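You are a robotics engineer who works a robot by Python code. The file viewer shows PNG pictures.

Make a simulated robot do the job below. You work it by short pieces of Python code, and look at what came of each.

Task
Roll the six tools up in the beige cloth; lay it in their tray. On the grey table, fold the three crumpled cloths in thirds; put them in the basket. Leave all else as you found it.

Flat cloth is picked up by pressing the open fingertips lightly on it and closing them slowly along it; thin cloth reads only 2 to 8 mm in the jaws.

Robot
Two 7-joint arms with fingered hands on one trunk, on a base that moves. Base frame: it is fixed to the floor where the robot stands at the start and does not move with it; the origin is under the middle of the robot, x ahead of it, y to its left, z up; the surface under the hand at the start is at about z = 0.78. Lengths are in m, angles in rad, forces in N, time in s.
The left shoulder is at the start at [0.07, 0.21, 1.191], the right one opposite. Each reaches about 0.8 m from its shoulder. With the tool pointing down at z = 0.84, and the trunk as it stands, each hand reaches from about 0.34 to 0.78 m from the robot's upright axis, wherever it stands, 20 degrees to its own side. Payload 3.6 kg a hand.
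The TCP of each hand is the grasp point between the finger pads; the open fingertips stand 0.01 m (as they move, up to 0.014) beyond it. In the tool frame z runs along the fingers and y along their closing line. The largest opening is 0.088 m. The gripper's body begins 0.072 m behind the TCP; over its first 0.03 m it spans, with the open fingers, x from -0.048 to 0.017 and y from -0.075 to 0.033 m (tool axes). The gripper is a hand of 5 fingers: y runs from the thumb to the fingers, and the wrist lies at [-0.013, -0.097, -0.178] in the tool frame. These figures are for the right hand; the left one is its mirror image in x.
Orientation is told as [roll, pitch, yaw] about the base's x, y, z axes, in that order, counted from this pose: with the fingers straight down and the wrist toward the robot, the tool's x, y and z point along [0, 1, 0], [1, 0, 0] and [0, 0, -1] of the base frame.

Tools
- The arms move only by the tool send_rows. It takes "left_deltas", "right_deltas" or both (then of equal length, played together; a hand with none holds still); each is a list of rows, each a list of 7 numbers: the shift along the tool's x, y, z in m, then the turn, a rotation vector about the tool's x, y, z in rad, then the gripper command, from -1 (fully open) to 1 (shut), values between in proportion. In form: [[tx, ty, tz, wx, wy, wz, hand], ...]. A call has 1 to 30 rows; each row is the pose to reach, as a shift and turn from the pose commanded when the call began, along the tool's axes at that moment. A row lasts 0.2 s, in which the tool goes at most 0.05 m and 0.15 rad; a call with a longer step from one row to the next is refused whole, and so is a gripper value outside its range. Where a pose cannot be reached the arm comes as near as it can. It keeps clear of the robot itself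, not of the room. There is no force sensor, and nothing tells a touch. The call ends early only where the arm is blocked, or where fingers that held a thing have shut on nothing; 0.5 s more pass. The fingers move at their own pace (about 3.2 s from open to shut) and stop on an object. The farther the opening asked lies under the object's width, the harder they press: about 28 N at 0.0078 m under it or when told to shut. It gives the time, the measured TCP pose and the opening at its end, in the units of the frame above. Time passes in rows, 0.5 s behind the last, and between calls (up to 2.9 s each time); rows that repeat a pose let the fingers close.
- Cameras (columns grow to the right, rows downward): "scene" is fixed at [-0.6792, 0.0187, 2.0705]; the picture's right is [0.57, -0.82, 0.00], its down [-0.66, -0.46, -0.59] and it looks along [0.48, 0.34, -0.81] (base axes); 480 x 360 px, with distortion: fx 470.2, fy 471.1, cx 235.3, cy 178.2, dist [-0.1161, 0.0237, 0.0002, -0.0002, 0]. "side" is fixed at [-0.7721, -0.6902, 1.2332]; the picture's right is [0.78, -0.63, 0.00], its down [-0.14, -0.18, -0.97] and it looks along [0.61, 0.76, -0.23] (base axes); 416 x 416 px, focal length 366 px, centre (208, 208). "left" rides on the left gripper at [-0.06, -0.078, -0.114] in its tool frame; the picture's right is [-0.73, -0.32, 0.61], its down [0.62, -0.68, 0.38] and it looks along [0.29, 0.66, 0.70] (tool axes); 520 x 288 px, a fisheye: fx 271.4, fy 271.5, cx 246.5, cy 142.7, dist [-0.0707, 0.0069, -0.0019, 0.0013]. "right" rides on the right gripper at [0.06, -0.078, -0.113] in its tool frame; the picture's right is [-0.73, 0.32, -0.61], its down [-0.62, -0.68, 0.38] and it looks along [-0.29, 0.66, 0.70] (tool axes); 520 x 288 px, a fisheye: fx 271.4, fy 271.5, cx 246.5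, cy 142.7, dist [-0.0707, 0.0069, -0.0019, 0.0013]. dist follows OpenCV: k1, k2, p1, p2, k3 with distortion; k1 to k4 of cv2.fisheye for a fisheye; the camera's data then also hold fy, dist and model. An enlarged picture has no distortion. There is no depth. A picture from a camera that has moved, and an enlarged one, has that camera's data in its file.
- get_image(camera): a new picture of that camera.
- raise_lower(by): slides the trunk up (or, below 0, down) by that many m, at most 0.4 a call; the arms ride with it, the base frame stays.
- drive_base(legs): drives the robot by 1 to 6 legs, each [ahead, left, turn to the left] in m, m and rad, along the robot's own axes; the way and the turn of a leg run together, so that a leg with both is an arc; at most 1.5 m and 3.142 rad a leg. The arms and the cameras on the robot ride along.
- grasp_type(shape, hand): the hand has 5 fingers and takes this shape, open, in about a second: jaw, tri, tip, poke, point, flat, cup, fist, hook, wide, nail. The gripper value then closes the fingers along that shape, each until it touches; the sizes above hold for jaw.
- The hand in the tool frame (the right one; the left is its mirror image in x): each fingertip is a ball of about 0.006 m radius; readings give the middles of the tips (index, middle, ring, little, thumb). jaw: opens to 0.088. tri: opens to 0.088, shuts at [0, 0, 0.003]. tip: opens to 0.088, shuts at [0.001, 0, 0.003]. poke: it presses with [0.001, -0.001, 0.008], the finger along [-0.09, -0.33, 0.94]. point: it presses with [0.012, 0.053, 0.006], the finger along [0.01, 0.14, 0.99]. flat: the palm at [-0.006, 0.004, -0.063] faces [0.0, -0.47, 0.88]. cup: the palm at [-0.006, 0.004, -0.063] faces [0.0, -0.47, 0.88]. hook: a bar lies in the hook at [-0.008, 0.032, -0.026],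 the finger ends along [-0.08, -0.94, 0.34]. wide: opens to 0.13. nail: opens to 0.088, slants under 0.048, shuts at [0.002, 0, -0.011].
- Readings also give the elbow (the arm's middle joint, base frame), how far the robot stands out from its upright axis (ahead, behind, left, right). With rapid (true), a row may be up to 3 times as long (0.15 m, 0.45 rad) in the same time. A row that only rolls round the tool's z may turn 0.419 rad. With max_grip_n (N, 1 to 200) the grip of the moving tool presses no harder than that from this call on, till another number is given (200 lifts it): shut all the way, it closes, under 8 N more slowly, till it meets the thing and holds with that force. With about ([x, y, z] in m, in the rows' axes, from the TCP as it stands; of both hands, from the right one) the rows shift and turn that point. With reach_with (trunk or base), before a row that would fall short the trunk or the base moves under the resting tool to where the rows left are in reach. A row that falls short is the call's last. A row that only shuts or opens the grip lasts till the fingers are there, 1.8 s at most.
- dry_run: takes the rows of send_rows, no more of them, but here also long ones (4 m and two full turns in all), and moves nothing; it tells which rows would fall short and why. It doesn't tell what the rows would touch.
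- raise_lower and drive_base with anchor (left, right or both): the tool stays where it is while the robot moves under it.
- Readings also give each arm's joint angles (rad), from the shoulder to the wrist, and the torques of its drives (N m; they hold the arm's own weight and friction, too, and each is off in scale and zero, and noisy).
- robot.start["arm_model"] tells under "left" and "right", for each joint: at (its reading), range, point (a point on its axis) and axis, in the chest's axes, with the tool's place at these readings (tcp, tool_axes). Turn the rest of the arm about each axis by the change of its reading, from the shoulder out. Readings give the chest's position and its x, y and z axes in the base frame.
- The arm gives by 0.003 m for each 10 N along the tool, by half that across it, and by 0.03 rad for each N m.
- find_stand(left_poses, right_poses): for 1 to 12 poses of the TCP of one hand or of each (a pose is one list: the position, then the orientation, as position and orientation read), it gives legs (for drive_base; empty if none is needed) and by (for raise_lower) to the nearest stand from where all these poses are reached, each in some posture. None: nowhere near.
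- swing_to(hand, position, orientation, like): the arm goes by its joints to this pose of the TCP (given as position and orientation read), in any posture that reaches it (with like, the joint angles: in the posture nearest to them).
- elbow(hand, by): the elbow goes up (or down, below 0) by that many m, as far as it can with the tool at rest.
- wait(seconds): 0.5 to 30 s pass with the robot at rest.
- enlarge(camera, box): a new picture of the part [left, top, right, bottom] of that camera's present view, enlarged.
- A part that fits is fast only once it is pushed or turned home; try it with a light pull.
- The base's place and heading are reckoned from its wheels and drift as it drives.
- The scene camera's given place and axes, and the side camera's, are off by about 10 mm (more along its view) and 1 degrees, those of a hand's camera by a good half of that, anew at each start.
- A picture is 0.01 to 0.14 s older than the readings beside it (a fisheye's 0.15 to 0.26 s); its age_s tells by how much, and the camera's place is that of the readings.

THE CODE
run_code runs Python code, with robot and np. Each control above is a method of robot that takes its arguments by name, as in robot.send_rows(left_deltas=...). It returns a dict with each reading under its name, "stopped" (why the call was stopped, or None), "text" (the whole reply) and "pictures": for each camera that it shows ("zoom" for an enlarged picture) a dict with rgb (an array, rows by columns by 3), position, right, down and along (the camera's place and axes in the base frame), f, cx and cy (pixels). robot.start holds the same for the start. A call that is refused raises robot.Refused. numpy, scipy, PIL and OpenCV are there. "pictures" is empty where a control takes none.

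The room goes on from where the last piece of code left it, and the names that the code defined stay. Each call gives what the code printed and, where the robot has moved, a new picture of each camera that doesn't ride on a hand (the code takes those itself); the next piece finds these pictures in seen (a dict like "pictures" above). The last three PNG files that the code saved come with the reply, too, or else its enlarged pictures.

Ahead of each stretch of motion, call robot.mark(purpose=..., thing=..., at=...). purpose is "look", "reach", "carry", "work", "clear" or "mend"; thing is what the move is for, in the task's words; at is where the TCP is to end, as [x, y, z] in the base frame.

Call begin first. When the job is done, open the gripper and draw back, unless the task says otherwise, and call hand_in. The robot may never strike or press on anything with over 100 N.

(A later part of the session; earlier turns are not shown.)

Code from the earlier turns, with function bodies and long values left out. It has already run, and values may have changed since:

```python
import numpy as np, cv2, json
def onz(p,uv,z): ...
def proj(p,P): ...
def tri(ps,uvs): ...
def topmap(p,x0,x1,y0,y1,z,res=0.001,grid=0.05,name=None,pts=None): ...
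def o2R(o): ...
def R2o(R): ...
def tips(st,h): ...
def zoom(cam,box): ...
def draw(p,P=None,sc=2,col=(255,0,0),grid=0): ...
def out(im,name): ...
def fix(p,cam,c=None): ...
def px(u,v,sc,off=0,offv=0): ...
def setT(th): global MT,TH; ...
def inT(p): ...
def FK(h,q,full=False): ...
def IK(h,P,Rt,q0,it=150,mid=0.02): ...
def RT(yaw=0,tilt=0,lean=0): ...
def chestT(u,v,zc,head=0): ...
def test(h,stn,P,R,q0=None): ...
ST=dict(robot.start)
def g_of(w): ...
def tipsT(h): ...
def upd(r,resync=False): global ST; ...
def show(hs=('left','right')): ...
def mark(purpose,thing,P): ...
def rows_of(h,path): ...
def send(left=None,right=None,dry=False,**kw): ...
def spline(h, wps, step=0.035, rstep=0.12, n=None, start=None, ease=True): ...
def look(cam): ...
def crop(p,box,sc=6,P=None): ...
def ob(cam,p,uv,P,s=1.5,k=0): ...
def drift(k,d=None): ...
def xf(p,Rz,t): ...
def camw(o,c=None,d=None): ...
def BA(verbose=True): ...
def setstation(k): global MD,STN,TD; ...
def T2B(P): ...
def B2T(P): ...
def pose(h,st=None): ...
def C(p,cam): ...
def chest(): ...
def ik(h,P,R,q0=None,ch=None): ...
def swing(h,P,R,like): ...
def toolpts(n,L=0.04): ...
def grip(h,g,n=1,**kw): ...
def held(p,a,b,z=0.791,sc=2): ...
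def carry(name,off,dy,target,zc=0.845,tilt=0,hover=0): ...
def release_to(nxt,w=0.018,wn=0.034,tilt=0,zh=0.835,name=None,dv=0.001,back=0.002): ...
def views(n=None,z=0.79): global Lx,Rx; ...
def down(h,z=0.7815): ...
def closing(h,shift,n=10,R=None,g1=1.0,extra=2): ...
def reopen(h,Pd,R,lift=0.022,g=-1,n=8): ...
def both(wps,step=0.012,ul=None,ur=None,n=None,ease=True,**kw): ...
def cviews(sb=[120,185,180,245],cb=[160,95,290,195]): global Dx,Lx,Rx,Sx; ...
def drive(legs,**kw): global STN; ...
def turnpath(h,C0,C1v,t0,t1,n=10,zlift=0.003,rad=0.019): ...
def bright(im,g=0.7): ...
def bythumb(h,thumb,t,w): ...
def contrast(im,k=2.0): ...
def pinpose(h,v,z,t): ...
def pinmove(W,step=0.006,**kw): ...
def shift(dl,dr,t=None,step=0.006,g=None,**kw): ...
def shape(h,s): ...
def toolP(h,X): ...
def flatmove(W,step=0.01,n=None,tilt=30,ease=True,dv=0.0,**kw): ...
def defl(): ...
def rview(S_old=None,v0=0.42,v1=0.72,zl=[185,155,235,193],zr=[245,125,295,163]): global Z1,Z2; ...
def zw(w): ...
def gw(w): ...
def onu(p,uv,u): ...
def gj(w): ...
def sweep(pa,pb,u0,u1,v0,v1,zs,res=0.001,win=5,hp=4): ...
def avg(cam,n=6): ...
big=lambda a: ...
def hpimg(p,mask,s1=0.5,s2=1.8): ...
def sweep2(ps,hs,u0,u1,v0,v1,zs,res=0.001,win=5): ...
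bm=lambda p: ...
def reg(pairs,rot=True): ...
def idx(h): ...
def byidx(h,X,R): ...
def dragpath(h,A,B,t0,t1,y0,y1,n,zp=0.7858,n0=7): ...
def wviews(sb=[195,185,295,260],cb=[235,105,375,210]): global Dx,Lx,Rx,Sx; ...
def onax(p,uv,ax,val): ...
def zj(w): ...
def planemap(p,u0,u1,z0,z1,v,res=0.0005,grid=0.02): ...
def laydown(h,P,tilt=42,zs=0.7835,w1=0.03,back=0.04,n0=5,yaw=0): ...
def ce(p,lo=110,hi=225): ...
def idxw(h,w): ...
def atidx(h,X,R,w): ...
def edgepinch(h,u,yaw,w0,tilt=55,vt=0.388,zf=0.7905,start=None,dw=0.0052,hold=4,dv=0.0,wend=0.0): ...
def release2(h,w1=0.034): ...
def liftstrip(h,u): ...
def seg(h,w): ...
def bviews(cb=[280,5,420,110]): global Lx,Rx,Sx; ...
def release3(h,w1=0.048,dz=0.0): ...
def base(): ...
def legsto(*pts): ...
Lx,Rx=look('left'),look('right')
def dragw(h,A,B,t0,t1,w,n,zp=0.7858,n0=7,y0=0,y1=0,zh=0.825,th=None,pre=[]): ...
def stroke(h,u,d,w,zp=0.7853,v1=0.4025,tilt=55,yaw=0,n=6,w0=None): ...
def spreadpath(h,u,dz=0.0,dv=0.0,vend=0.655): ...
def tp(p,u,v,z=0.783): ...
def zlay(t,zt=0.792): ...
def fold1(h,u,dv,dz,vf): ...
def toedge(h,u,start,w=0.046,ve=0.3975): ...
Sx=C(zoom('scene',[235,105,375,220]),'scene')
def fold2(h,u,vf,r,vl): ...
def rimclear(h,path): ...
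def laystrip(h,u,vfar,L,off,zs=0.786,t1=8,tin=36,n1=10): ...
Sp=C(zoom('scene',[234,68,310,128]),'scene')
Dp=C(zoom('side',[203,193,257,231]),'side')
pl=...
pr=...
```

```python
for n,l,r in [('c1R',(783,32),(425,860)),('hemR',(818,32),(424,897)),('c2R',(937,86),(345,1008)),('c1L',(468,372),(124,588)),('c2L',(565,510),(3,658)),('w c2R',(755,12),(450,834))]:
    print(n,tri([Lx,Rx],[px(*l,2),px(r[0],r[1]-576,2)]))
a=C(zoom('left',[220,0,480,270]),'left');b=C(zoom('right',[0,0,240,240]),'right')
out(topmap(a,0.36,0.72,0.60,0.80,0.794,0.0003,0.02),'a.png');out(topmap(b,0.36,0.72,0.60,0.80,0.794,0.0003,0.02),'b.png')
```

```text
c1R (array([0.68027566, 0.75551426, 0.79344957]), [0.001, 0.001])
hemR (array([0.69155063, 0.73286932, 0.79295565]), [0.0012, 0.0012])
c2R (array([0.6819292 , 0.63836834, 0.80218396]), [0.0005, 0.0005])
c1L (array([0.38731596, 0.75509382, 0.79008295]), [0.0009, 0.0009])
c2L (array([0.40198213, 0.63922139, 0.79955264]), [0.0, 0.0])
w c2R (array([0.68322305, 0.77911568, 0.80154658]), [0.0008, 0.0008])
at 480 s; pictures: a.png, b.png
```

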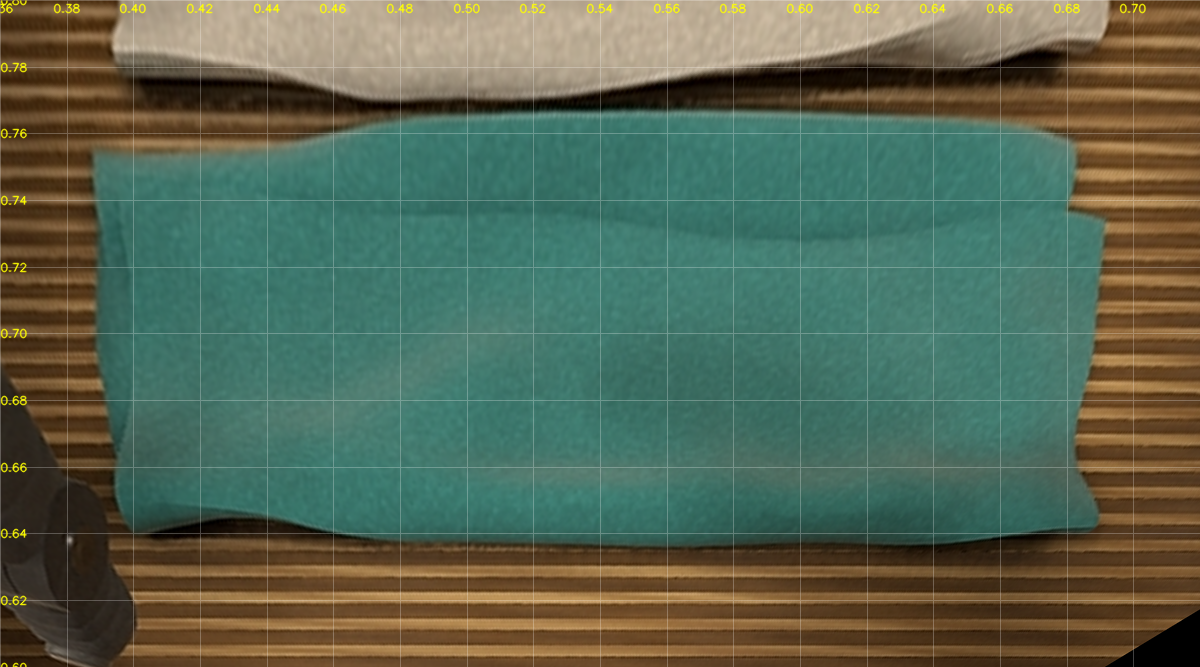

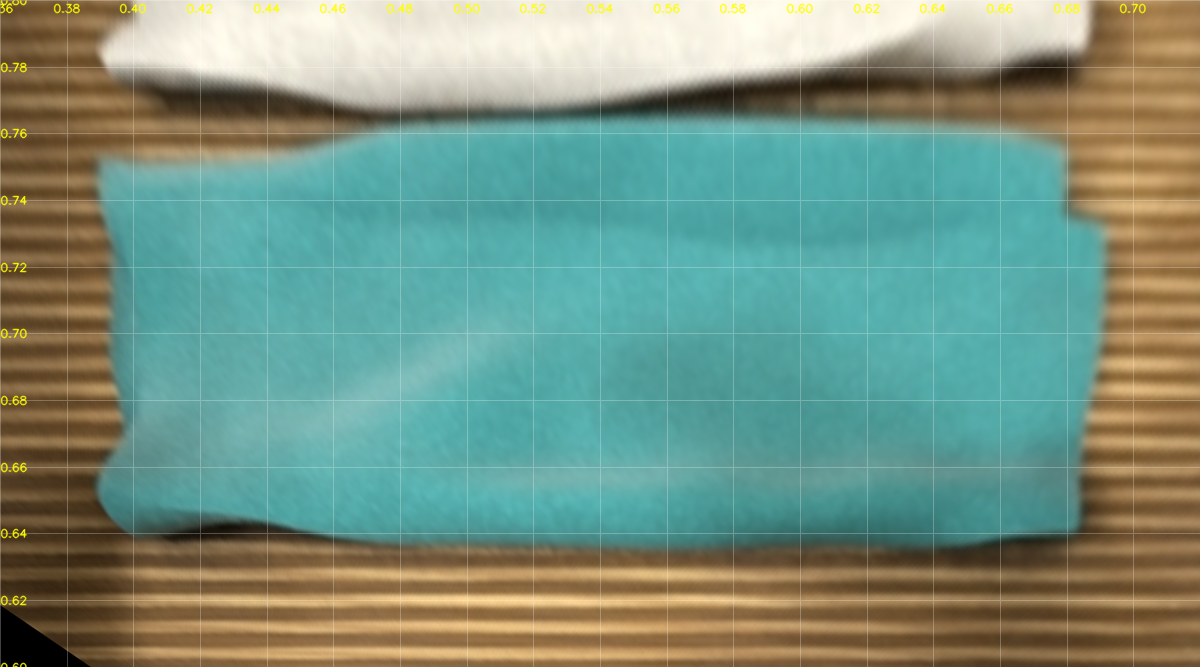

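```python
mark('reach','pink cloth',(0.268,0.662,0.785))
drive(legsto((0.078,0.02)));print(base());show()
Lx,Rx=look('left'),look('right');out(np.vstack([draw(Lx),draw(Rx)]),'a.png')
T={h:tipsT(h) for h in('left','right')}
s1=C(zoom('scene',[235,55,365,150]),'scene');out(draw(s1,np.vstack([T['left'],T['right']]),2.5),'b.png')
```

```text
STOPPED stopped in leg 1: the robot was blocked (the scanner: something stands in the base's way); the commanded pose is now the measured one
(np.float64(0.43930888108478194), np.float64(0.020839592270234755), np.float64(-0.001216952469630828))
left [0.3559 0.6199 0.9149] err mm [0. 0. 0.] deg [-0. -0.  0.] w 0.0799 q [0.656, 0.356, -0.812, 1.564, 0.265, -1.19, 0.672] tq [9.34, 1.35, 2.47, 4.33, -0.17, 0.41, -0.08] elb [0.14 0.29 1.04]
right [0.5911 0.6203 0.9152] err mm [0. 0. 0.] deg [0. 0. 0.] w 0.0762 q [0.593, 0.476, -0.707, 1.62, 0.304, -1.18, 0.649] tq [8.98, 1.34, 2.17, 6.57, -0.34, 0.28, -0.04] elb [0.77 0.27 1.04]
t 484.9 chest [0.438 0.024 1.265] stopped stopped in leg 1: the robot was blocked (the scanner: something stands in the base's way); the commanded pose is now the measured one
at 485 s; pictures: scene, side, a.png, b.png
```

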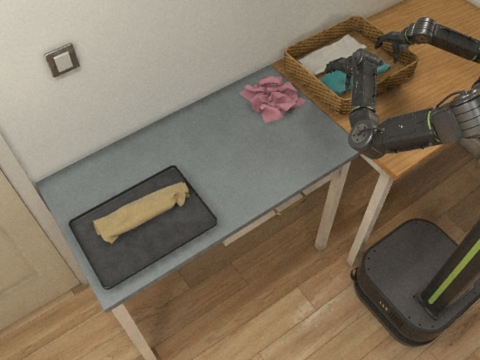

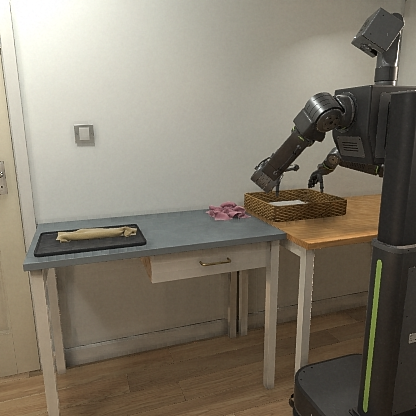

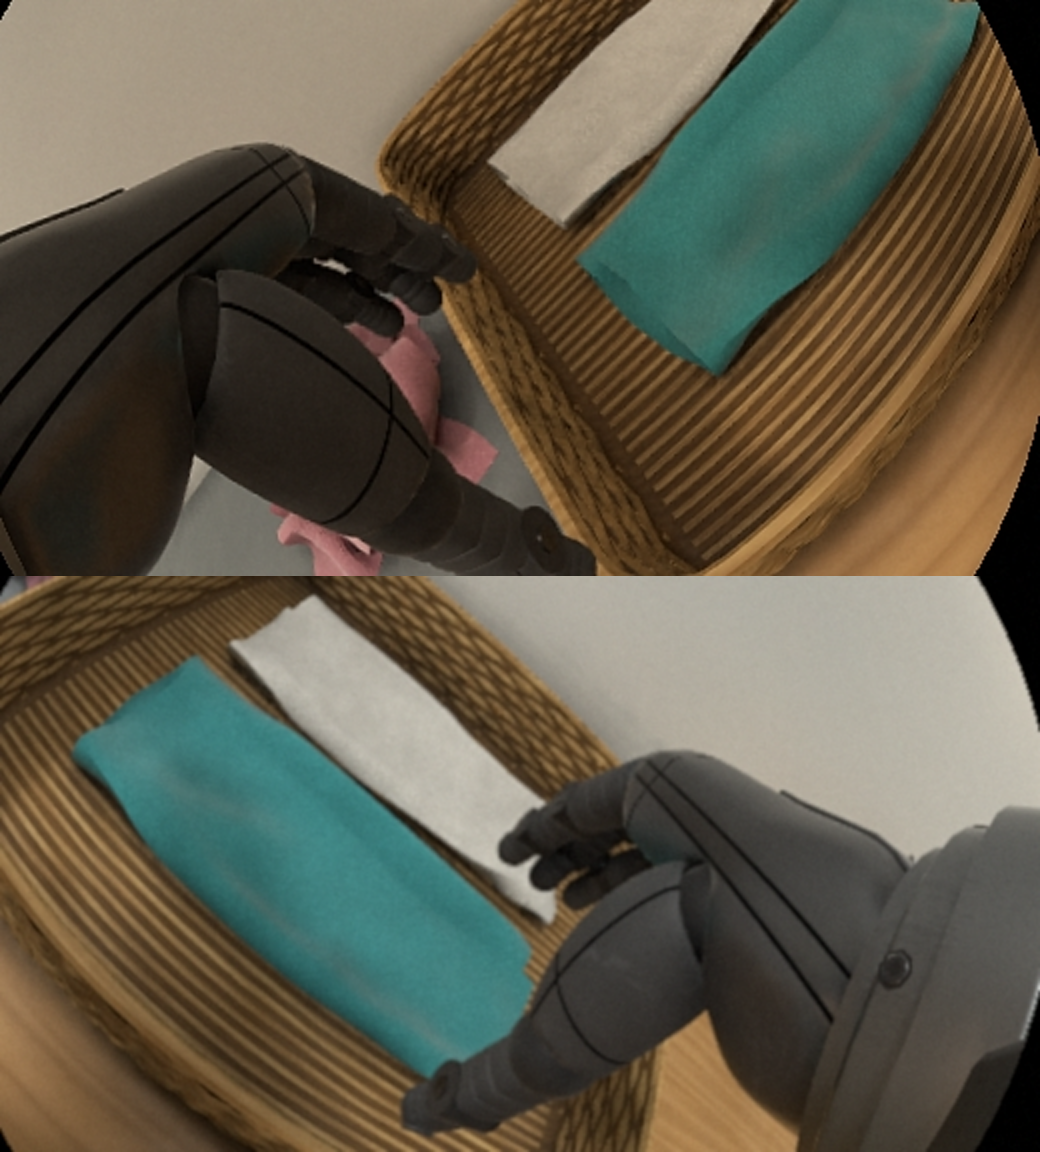

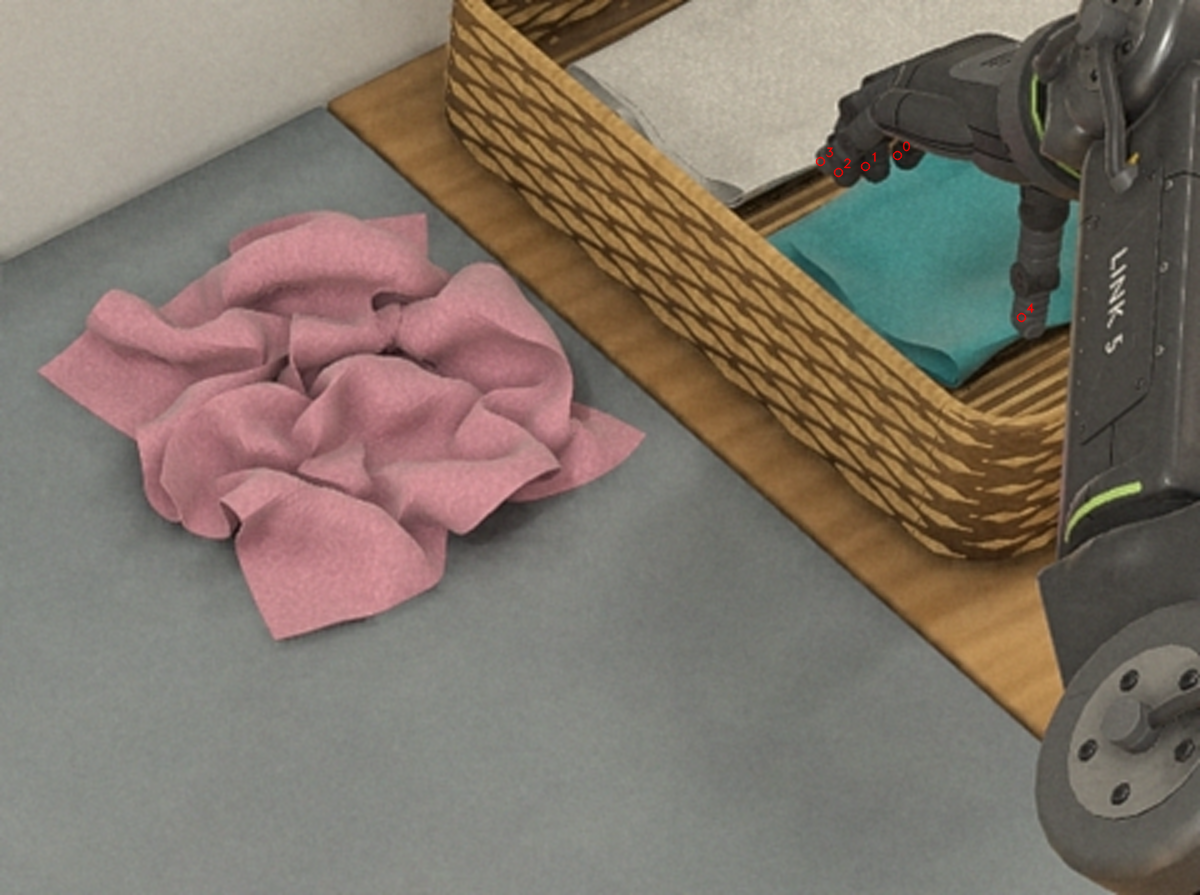

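```python
S1=C(zoom('scene',[320,200,470,350]),'scene');out(draw(S1,None,2.5),'a.png')
D1=C(zoom('side',[260,330,360,416]),'side');out(draw(D1,None,2.4),'b.png')
```

```text
at 485 s; pictures: a.png, b.png
```

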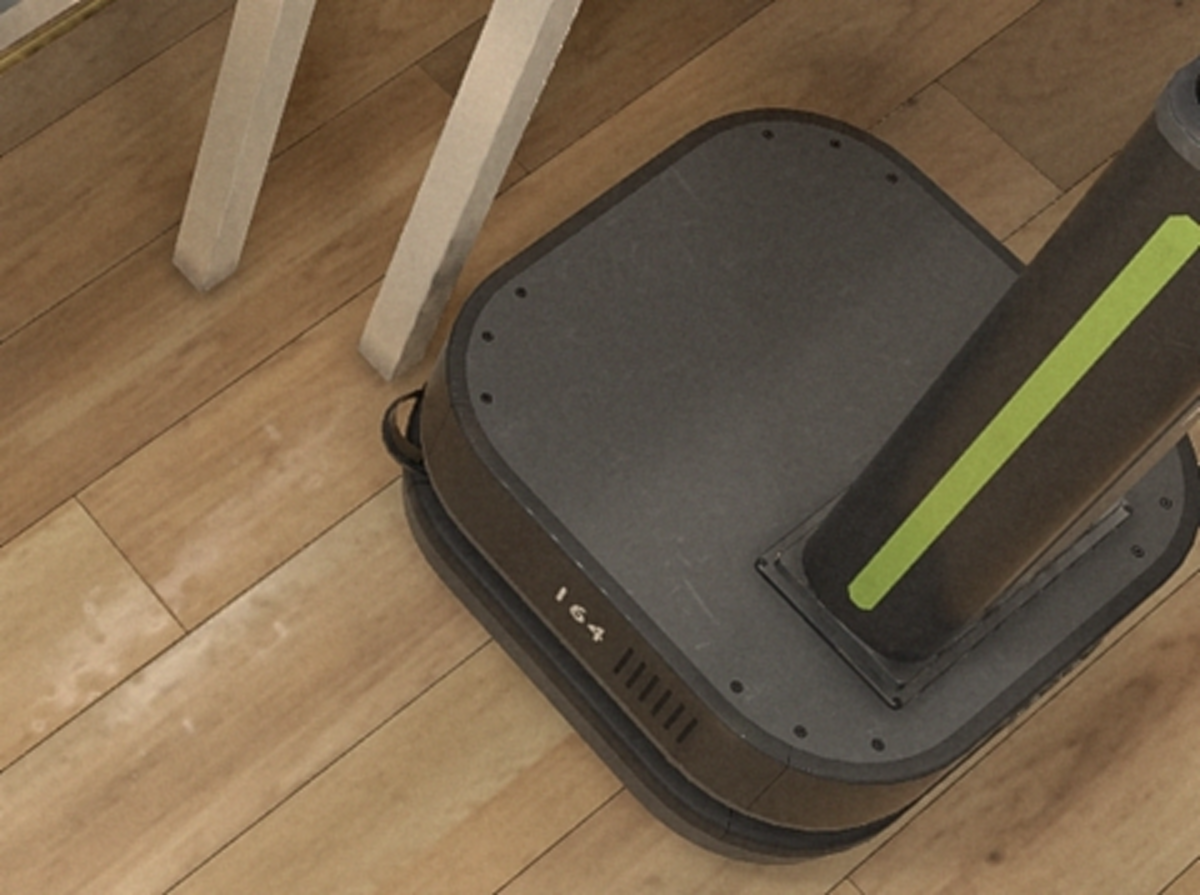

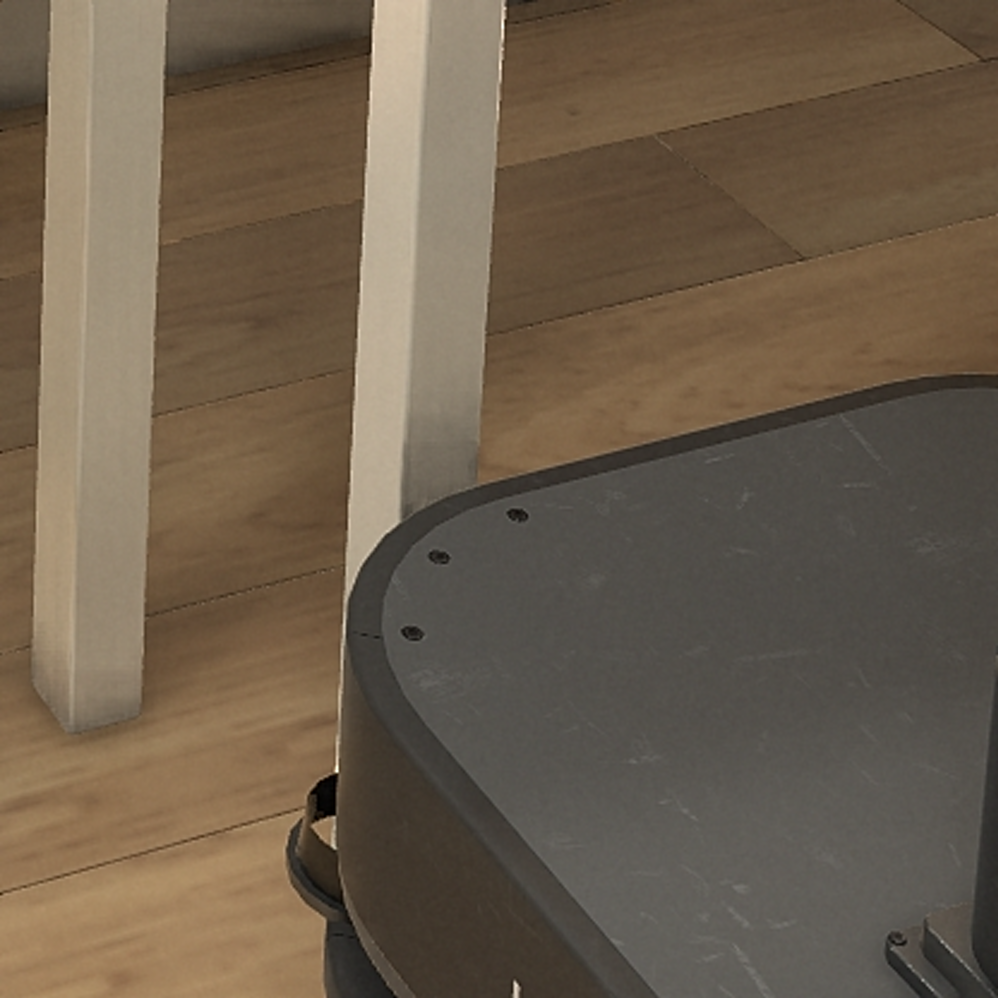

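```python
mark('mend','pink cloth',(0.215,0.62,0.915))
drive(legsto((0.41,-0.04),(0.12,-0.04),(0.06,0.018)));print(base());show()
Lx,Rx=look('left'),look('right');out(np.vstack([draw(Lx),draw(Rx)]),'a.png')
T={h:tipsT(h) for h in('left','right')}
s1=C(zoom('scene',[225,65,345,155]),'scene');out(draw(s1,np.vstack([T['left'],T['right']]),2.5),'b.png')
```

```text
(np.float64(0.05480812536657937), np.float64(0.012026598900720688), np.float64(-0.004216952469630682))
left [-0.0214  0.6169  0.9146] err mm [0. 0. 0.] deg [ 0. -0.  0.] w 0.0799 q [0.658, 0.354, -0.812, 1.562, 0.265, -1.19, 0.672] tq [9.92, 0.93, 2.34, 4.17, -0.17, 0.38, -0.11] elb [-0.24  0.28  1.04]
right [0.2139 0.6164 0.915 ] err mm [0. 0. 0.] deg [0. 0. 0.] w 0.0762 q [0.593, 0.476, -0.707, 1.62, 0.305, -1.18, 0.649] tq [9.45, 1.16, 2.29, 6.25, -0.36, 0.27, -0.03] elb [0.39 0.26 1.04]
t 489.2 chest [0.058 0.02  1.265] stopped None
at 489 s; pictures: scene, side, a.png, b.png
```

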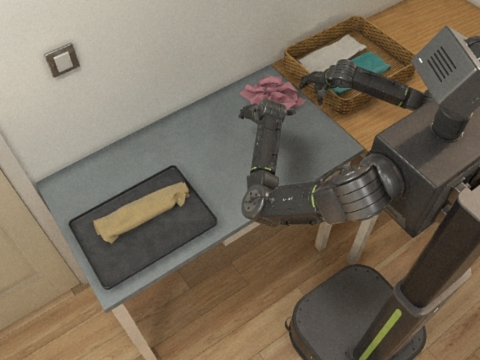

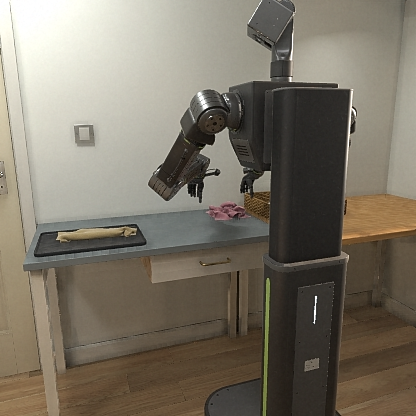

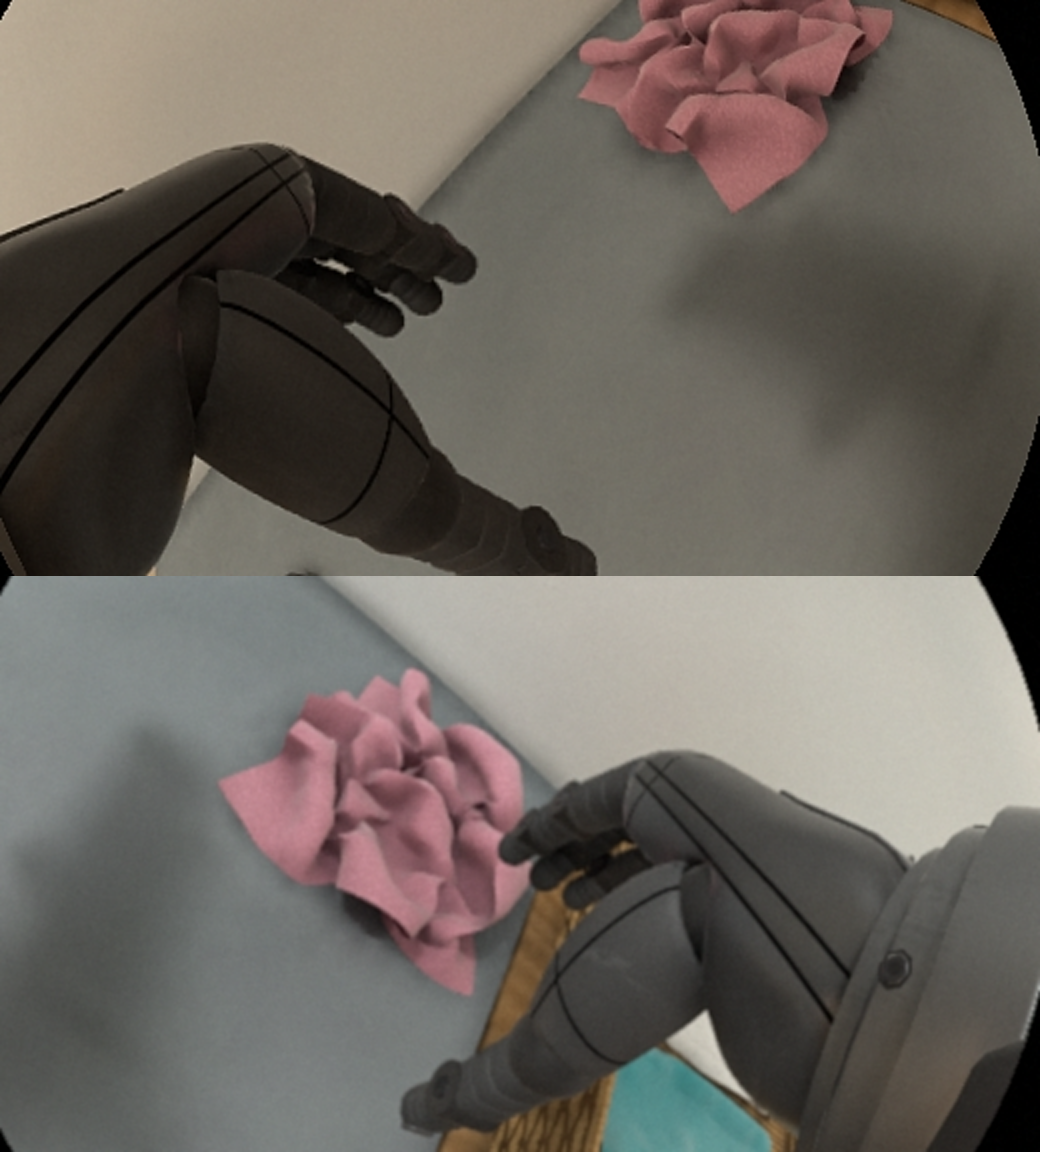

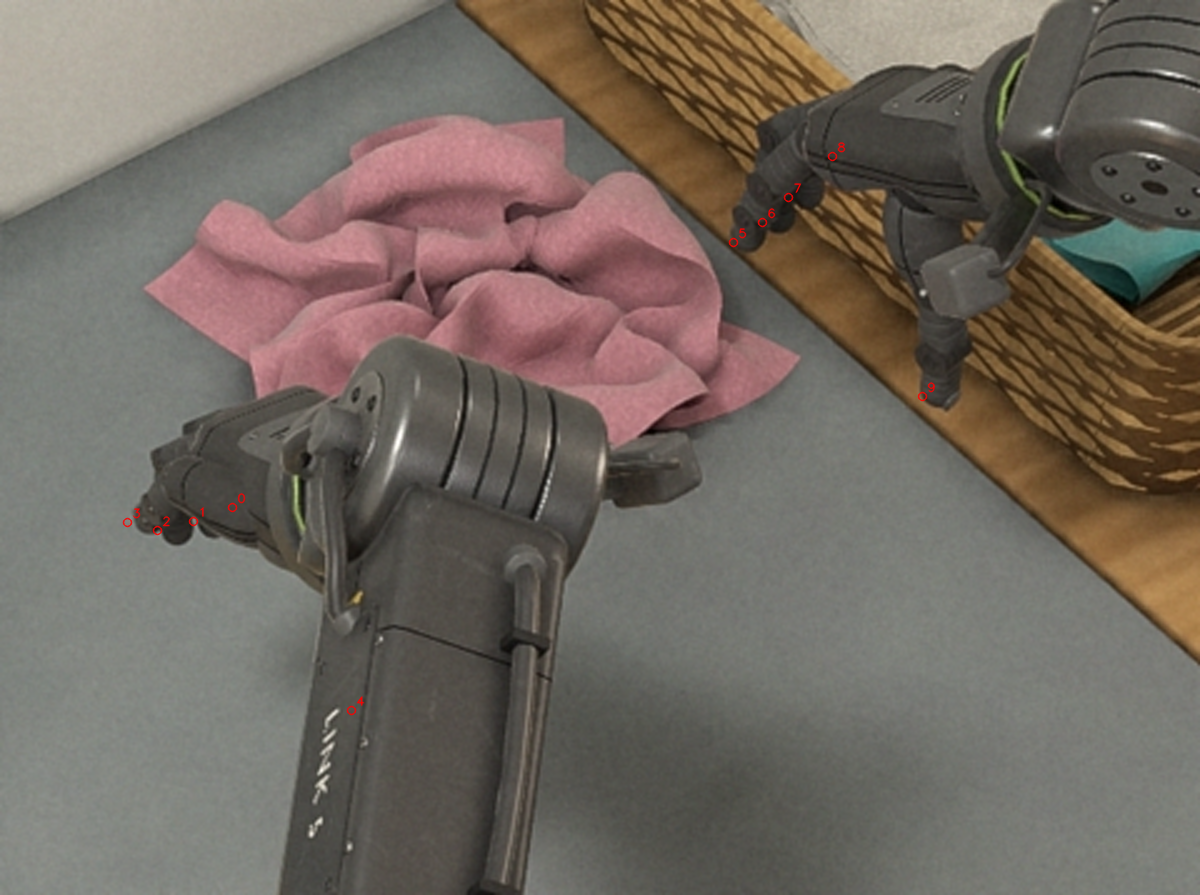

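```python
tr=dict(NL=(0.0932,0.6985),NR=(0.2858,0.6997),FL=(0.103,0.879))
pr_=[]
for cam,p,off,d in(('L',Lx,0,dict(NL=(733,213),NR=(893,10),FL=(578,97))),('R',Rx,576,dict(NL=(218,783),NR=(472,995),FL=(378,676)))):
    for k,uv in d.items():
        X=np.ravel(onz(p,px(uv[0],uv[1]-off,2),0.7812));print(cam,k,X.round(4),(np.array(tr[k])-X[:2]).round(4))
        if k!='FL': pr_.append((X,np.r_[tr[k],0]))
for h,i,uv in(('left',3,(149,519)),('left',2,(178,529)),('right',0,(747,236)),('right',4,(940,392))):
    X=np.ravel(onz(s1,px(*uv,2.5),T[h][i][2]));print(h,i,(X-T[h][i]).round(4))
for k,s_,d_ in(('NL',(499,818),(240,707)),('NR',(1098,485),(975,637)),('FL',(113,383),(43,539))): print(k,tri([Sp,Dp],[px(*s_,2.5),px(*d_,2.6)]))
```

```text
L NL [0.0867 0.7019 0.7812] [ 0.0065 -0.0034]
L NR [0.2813 0.7026 0.7812] [ 0.0045 -0.0029]
L FL [0.0977 0.8835 0.7812] [ 0.0053 -0.0045]
R NL [0.0871 0.6994 0.7812] [ 0.0061 -0.0009]
R NR [0.2801 0.7015 0.7812] [ 0.0057 -0.0018]
R FL [0.0995 0.8788 0.7812] [0.0035 0.0002]
left 3 [ 0.0066 -0.003   0.    ]
left 2 [ 0.006  -0.0037  0.    ]
right 0 [ 0.0059 -0.0005 -0.    ]
right 4 [ 0.0065 -0.002   0.    ]
NL (array([0.09214023, 0.69704001, 0.78166225]), [0.0004, 0.0004])
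NR (array([0.28707837, 0.70039724, 0.78005136]), [0.0, 0.0])
FL (array([0.10247792, 0.87813873, 0.7808855 ]), [0.0, 0.0])
at 489 s; pictures: none, as the robot has not moved
```

```python
reg(pr_,rot=False)
RL,RR=RT(-21,-4),RT(0,-4)
AL,AR=np.array([0.122,0.711]),np.array([0.2625,0.7065])
al=spline('left',[atidx('left',[0.09,0.700,0.86],RT(-18,-1),0.08),atidx('left',[AL[0]-0.002,AL[1]-0.003,0.815],RL,0.08),atidx('left',[*AL,0.7858],RL,0.08)],n=11)
ar=spline('right',[atidx('right',[0.25,0.694,0.86],RT(1,-1),0.08),atidx('right',[AR[0],AR[1]-0.005,0.815],RR,0.08),atidx('right',[*AR,0.7858],RR,0.08)],n=11)
def longdrag(h,A,B,y0,y1,w=0.08,zp=0.7855,n1=13,n2=11,vs=0.478):
    A=np.array(A);B=np.array(B);f0=(A[1]-vs)/(A[1]-B[1]);p=[]
    w1=np.r_[0.3,0.6,0.85,np.ones(n1-6),0.9,0.75,0.6];w2=np.r_[np.ones(n2-2),0.8,0.4]
    for x in np.cumsum(w1)/w1.sum()*f0: p.append(atidx(h,np.r_[A+(B-A)*x,zp],RT(y0+(y1-y0)*x,-4),w))
    for y in np.cumsum(w2)/w2.sum():
        x=f0+(1-f0)*y;p.append(atidx(h,np.r_[A+(B-A)*x,zp],RT(y0+(y1-y0)*x,-4+59*y),w))
    return p
bl=longdrag('left',AL,(0.018,0.4035),-21,-4);br=longdrag('right',AR,(0.215,0.4035),0,2)
print([(p[0]+p[1]@np.array([0,-0.046,0.001]))[1:].round(3).tolist() for p in bl[11:18]])
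print(rimclear('right',ar+br[:8]))
print(send(al,ar,dry=True)[:100]);print(send(al+bl,ar+br,dry=True)[:300])
```

```text
shift [ 0.0057 -0.0023] rot deg 0.0 res mm [[-0.9, 1.2], [1.2, 0.7], [-0.4, -1.3], [0.0, -0.5]]
[[0.401, 0.794], [0.388, 0.794], [0.38, 0.785], [0.373, 0.775], [0.367, 0.766], [0.362, 0.757], [0.358, 0.749]]
{'cam': 0.036, 'wrist': 0.065, 'cuff': 0.022, 'thenar': -0.015, 'little': -0.018}
left hand would fall short: row 9, 10, 11 (row 9: the arm is stretched; short by 0.009 m and 0.017 r
left hand would fall short: row 8, 9, 10 (row 8: the arm is stretched; short by 0.009 m and 0.017 rad; another posture of the arm reaches the last pose; with reach_with the robot looks for a place from which the rows are in reach)
left fingertips at the last pose, as now bent (base frame): [[0.18, 0
at 489 s; pictures: scene, side
```

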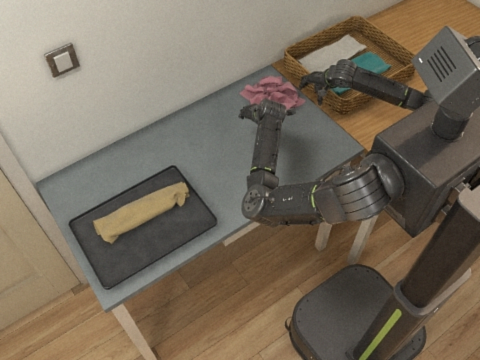

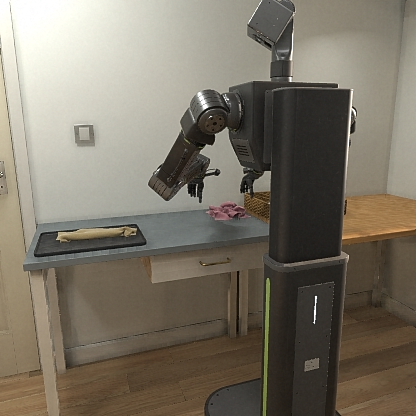

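```python
tipsL=np.array([[-0.005,0.049,0.002],[0.009,0.05,0.003],[0.023,0.05,0],[0.036,0.048,-0.016],[0,-0.05,0.001]])
for yaw,t,ln in [(-21,-4,0),(-21,-3,6),(-21,-3,-6),(-12,-3,-6),(-21,-3,-9)]:
    R=RT(yaw,t,ln);p=atidx('left',[0.119,0.709,0.7858],R,0.088)
    print((yaw,t,ln),ik('left',p[0],p[1])[:3],(p[0]+tipsL@R.T).round(4).tolist())
    print('   ',send([p],None,dry=True)[:80].replace('\n',' '))
```

```text
(-21, -4, 0) (array([ 1.04, -0.27, -1.85,  0.1 ,  1.57, -0.49,  0.13]), np.float64(0.021), np.float64(0.01)) [[0.1187, 0.7081, 0.7869], [0.1059, 0.714, 0.7858], [0.0929, 0.7192, 0.7888], [0.0805, 0.7231, 0.8049], [0.0786, 0.6178, 0.7948]]
    left hand would fall short: row 1 (row 1: the arm is stretched; short by 0.014 m
(-21, -3, 6) (array([ 1.04, -0.31, -1.96,  0.09,  1.44, -0.49,  0.29]), np.float64(0.017), np.float64(0.01)) [[0.1188, 0.7081, 0.7868], [0.106, 0.7141, 0.7873], [0.0934, 0.7192, 0.7917], [0.0825, 0.7222, 0.8091], [0.0788, 0.6176, 0.7935]]
    left hand would fall short: row 1 (row 1: the arm is stretched; short by 0.012 m
(-21, -3, -6) (array([ 1.03, -0.24, -1.68,  0.11,  1.63, -0.47, -0.03]), np.float64(0.021), np.float64(0.01)) [[0.1186, 0.7082, 0.7868], [0.106, 0.7139, 0.7843], [0.0927, 0.7191, 0.7859], [0.0786, 0.7232, 0.8005], [0.0784, 0.6177, 0.7925]]
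    left hand would fall short: row 1 (row 1: the arm is stretched; short by 0.015 m
(-12, -3, -6) (array([ 1.05, -0.16, -1.71,  0.34,  1.16, -0.5 ,  0.61]), np.float64(0.015), np.float64(0.01)) [[0.1187, 0.7081, 0.7868], [0.1054, 0.7118, 0.7843], [0.0915, 0.7149, 0.7859], [0.0769, 0.7167, 0.8005], [0.0932, 0.6125, 0.7925]]
    left hand would fall short: row 1 (row 1: the arm is stretched; short by 0.01 m 
(-21, -3, -9) (array([ 1.02, -0.22, -1.59,  0.11,  1.66, -0.47, -0.11]), np.float64(0.023), np.float64(0.02)) [[0.1185, 0.7082, 0.7868], [0.106, 0.7138, 0.7836], [0.0927, 0.719, 0.7844], [0.0779, 0.7233, 0.7982], [0.0783, 0.6177, 0.7922]]
    left hand would fall short: row 1 (row 1: the arm is stretched; short by 0.015 m
at 489 s; pictures: scene, side
```

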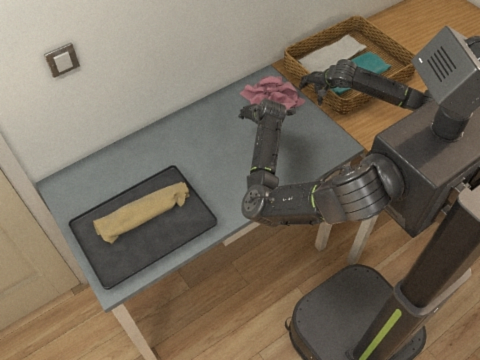

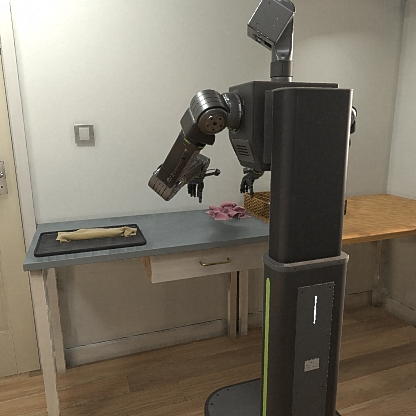

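```python
mark('reach','pink cloth',(0.268,0.662,0.785))
upd(robot.raise_lower(by=-0.055),True)
RL,RR=RT(-14,-4),RT(0,-4)
al=spline('left',[atidx('left',[0.085,0.690,0.84],RT(-13,-1),0.08),atidx('left',[AL[0]-0.003,AL[1]-0.003,0.812],RL,0.08),atidx('left',[*AL,0.7858],RL,0.08)],n=10)
ar=spline('right',[atidx('right',[0.248,0.686,0.84],RT(1,-1),0.08),atidx('right',[AR[0],AR[1]-0.005,0.812],RR,0.08),atidx('right',[*AR,0.7858],RR,0.08)],n=10)
bl=longdrag('left',AL,(0.018,0.4035),-14,-4);br=longdrag('right',AR,(0.215,0.4035),0,2)
print(min(np.linalg.norm((p[0]+p[1]@[-0.06,-0.078,-0.114])-(q[0]+q[1]@[0.06,-0.078,-0.114])) for p,q in zip(al+bl,ar+br)))
t=send(al+bl,ar+br,dry=True);print(t[:200])
if t.startswith('every'):
    send(al,ar);show();print(tipsT('left').round(4),tipsT('right').round(4))
    Lx,Rx=look('left'),look('right');out(np.vstack([draw(Lx),draw(Rx)]),'a.png')
```

```text
0.06032435697020981
every row is in reach
left fingertips at the last pose, as now bent (base frame): [[0.18, 0.392, 0.785], [0.166, 0.399, 0.785], [0.152, 0.402, 0.787], [0.136, 0.396, 0.793], [0.152, 0.345, 0.709]]
rig
left [0.1076 0.6692 0.7936] err mm [1.5 1.3 1.6] deg [ 0.4  0.  -0.1] w 0.0792 q [1.026, -0.18, -1.082, 0.457, 0.548, -0.789, 0.494] tq [9.2, -1.26, 0.3, 2.17, 0.0, -0.02, -0.09] elb [-0.06  0.35  1.07]
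right [0.2676 0.6607 0.7926] err mm [ 0.1 -0.2  0.6] deg [ 0.1  0.1 -0.2] w 0.0762 q [0.737, 0.365, -0.705, 1.079, 0.452, -1.009, 0.443] tq [9.63, 0.82, 0.66, 5.03, -0.17, 0.05, 0.02] elb [0.37 0.3  1.01]
t 493.2 chest [0.065 0.017 1.21 ] stopped None
[[0.1234 0.7124 0.7875]
 [0.1081 0.7149 0.7879]
 [0.0955 0.7193 0.7916]
 [0.0832 0.7211 0.8052]
 [0.0962 0.6235 0.7955]] [[0.2622 0.7059 0.7863]
 [0.277  0.7066 0.7864]
 [0.2901 0.7085 0.7893]
 [0.3038 0.7058 0.805 ]
 [0.2679 0.6146 0.7928]]
at 493 s; pictures: scene, side, a.png
```

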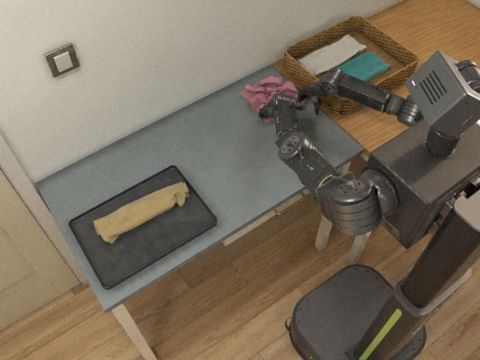

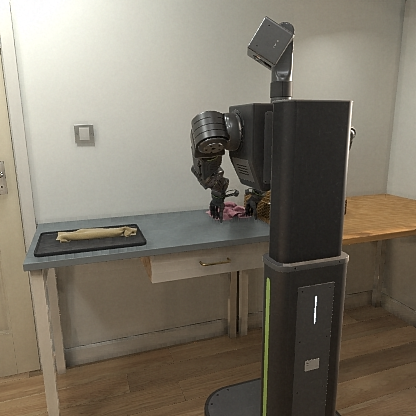

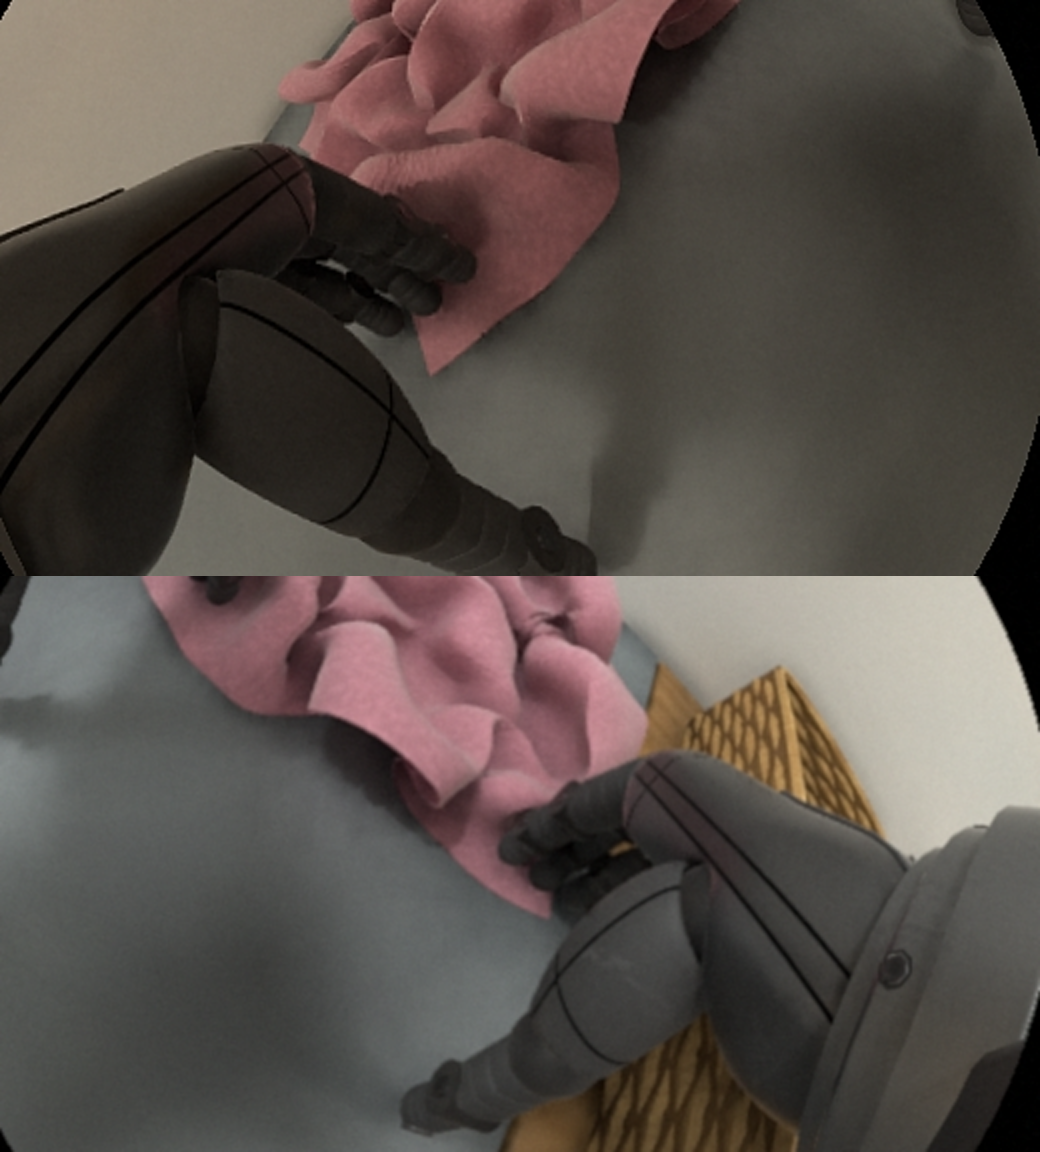

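```python
bl=longdrag('left',AL,(0.018,0.4035),-14,-4,zp=0.7848,n1=15);br=longdrag('right',AR,(0.215,0.4035),0,2,zp=0.7852,n1=15)
mark('reach','pink cloth',br[-1][0])
send(bl[:15],br[:15]);show();print(tipsT('left').round(4),tipsT('right').round(4))
wviews(sb=[180,180,295,275],cb=[235,85,375,200])
```

```text
left [0.0344 0.4348 0.7935] err mm [1.2 1.6 2.5] deg [ 0.8  0.  -0.1] w 0.0803 q [0.616, 0.492, -1.307, 1.941, 0.166, -1.414, 1.227] tq [4.4, 2.83, 0.62, 2.7, 0.72, -0.26, -0.07] elb [-0.27  0.26  0.98]
right [0.2335 0.4339 0.7926] err mm [0.6 1.4 1.2] deg [ 0.4 -0.2 -0.2] w 0.0762 q [0.152, 0.689, -0.71, 2.079, 0.178, -1.292, 0.864] tq [2.5, 2.78, 0.11, 5.48, 0.13, -0.32, -0.01] elb [0.46 0.14 0.97]
t 496.8 chest [0.065 0.016 1.21 ] stopped None
[[0.0444 0.4797 0.7877]
 [0.0298 0.4809 0.7878]
 [0.0158 0.4828 0.7918]
 [0.0037 0.4846 0.8049]
 [0.0291 0.388  0.795 ]] [[0.227  0.479  0.7865]
 [0.2423 0.4801 0.7867]
 [0.2548 0.4823 0.7897]
 [0.2685 0.4799 0.8054]
 [0.235  0.3878 0.7926]]
at 497 s; pictures: scene, side, a.png, b.png, c.png
```

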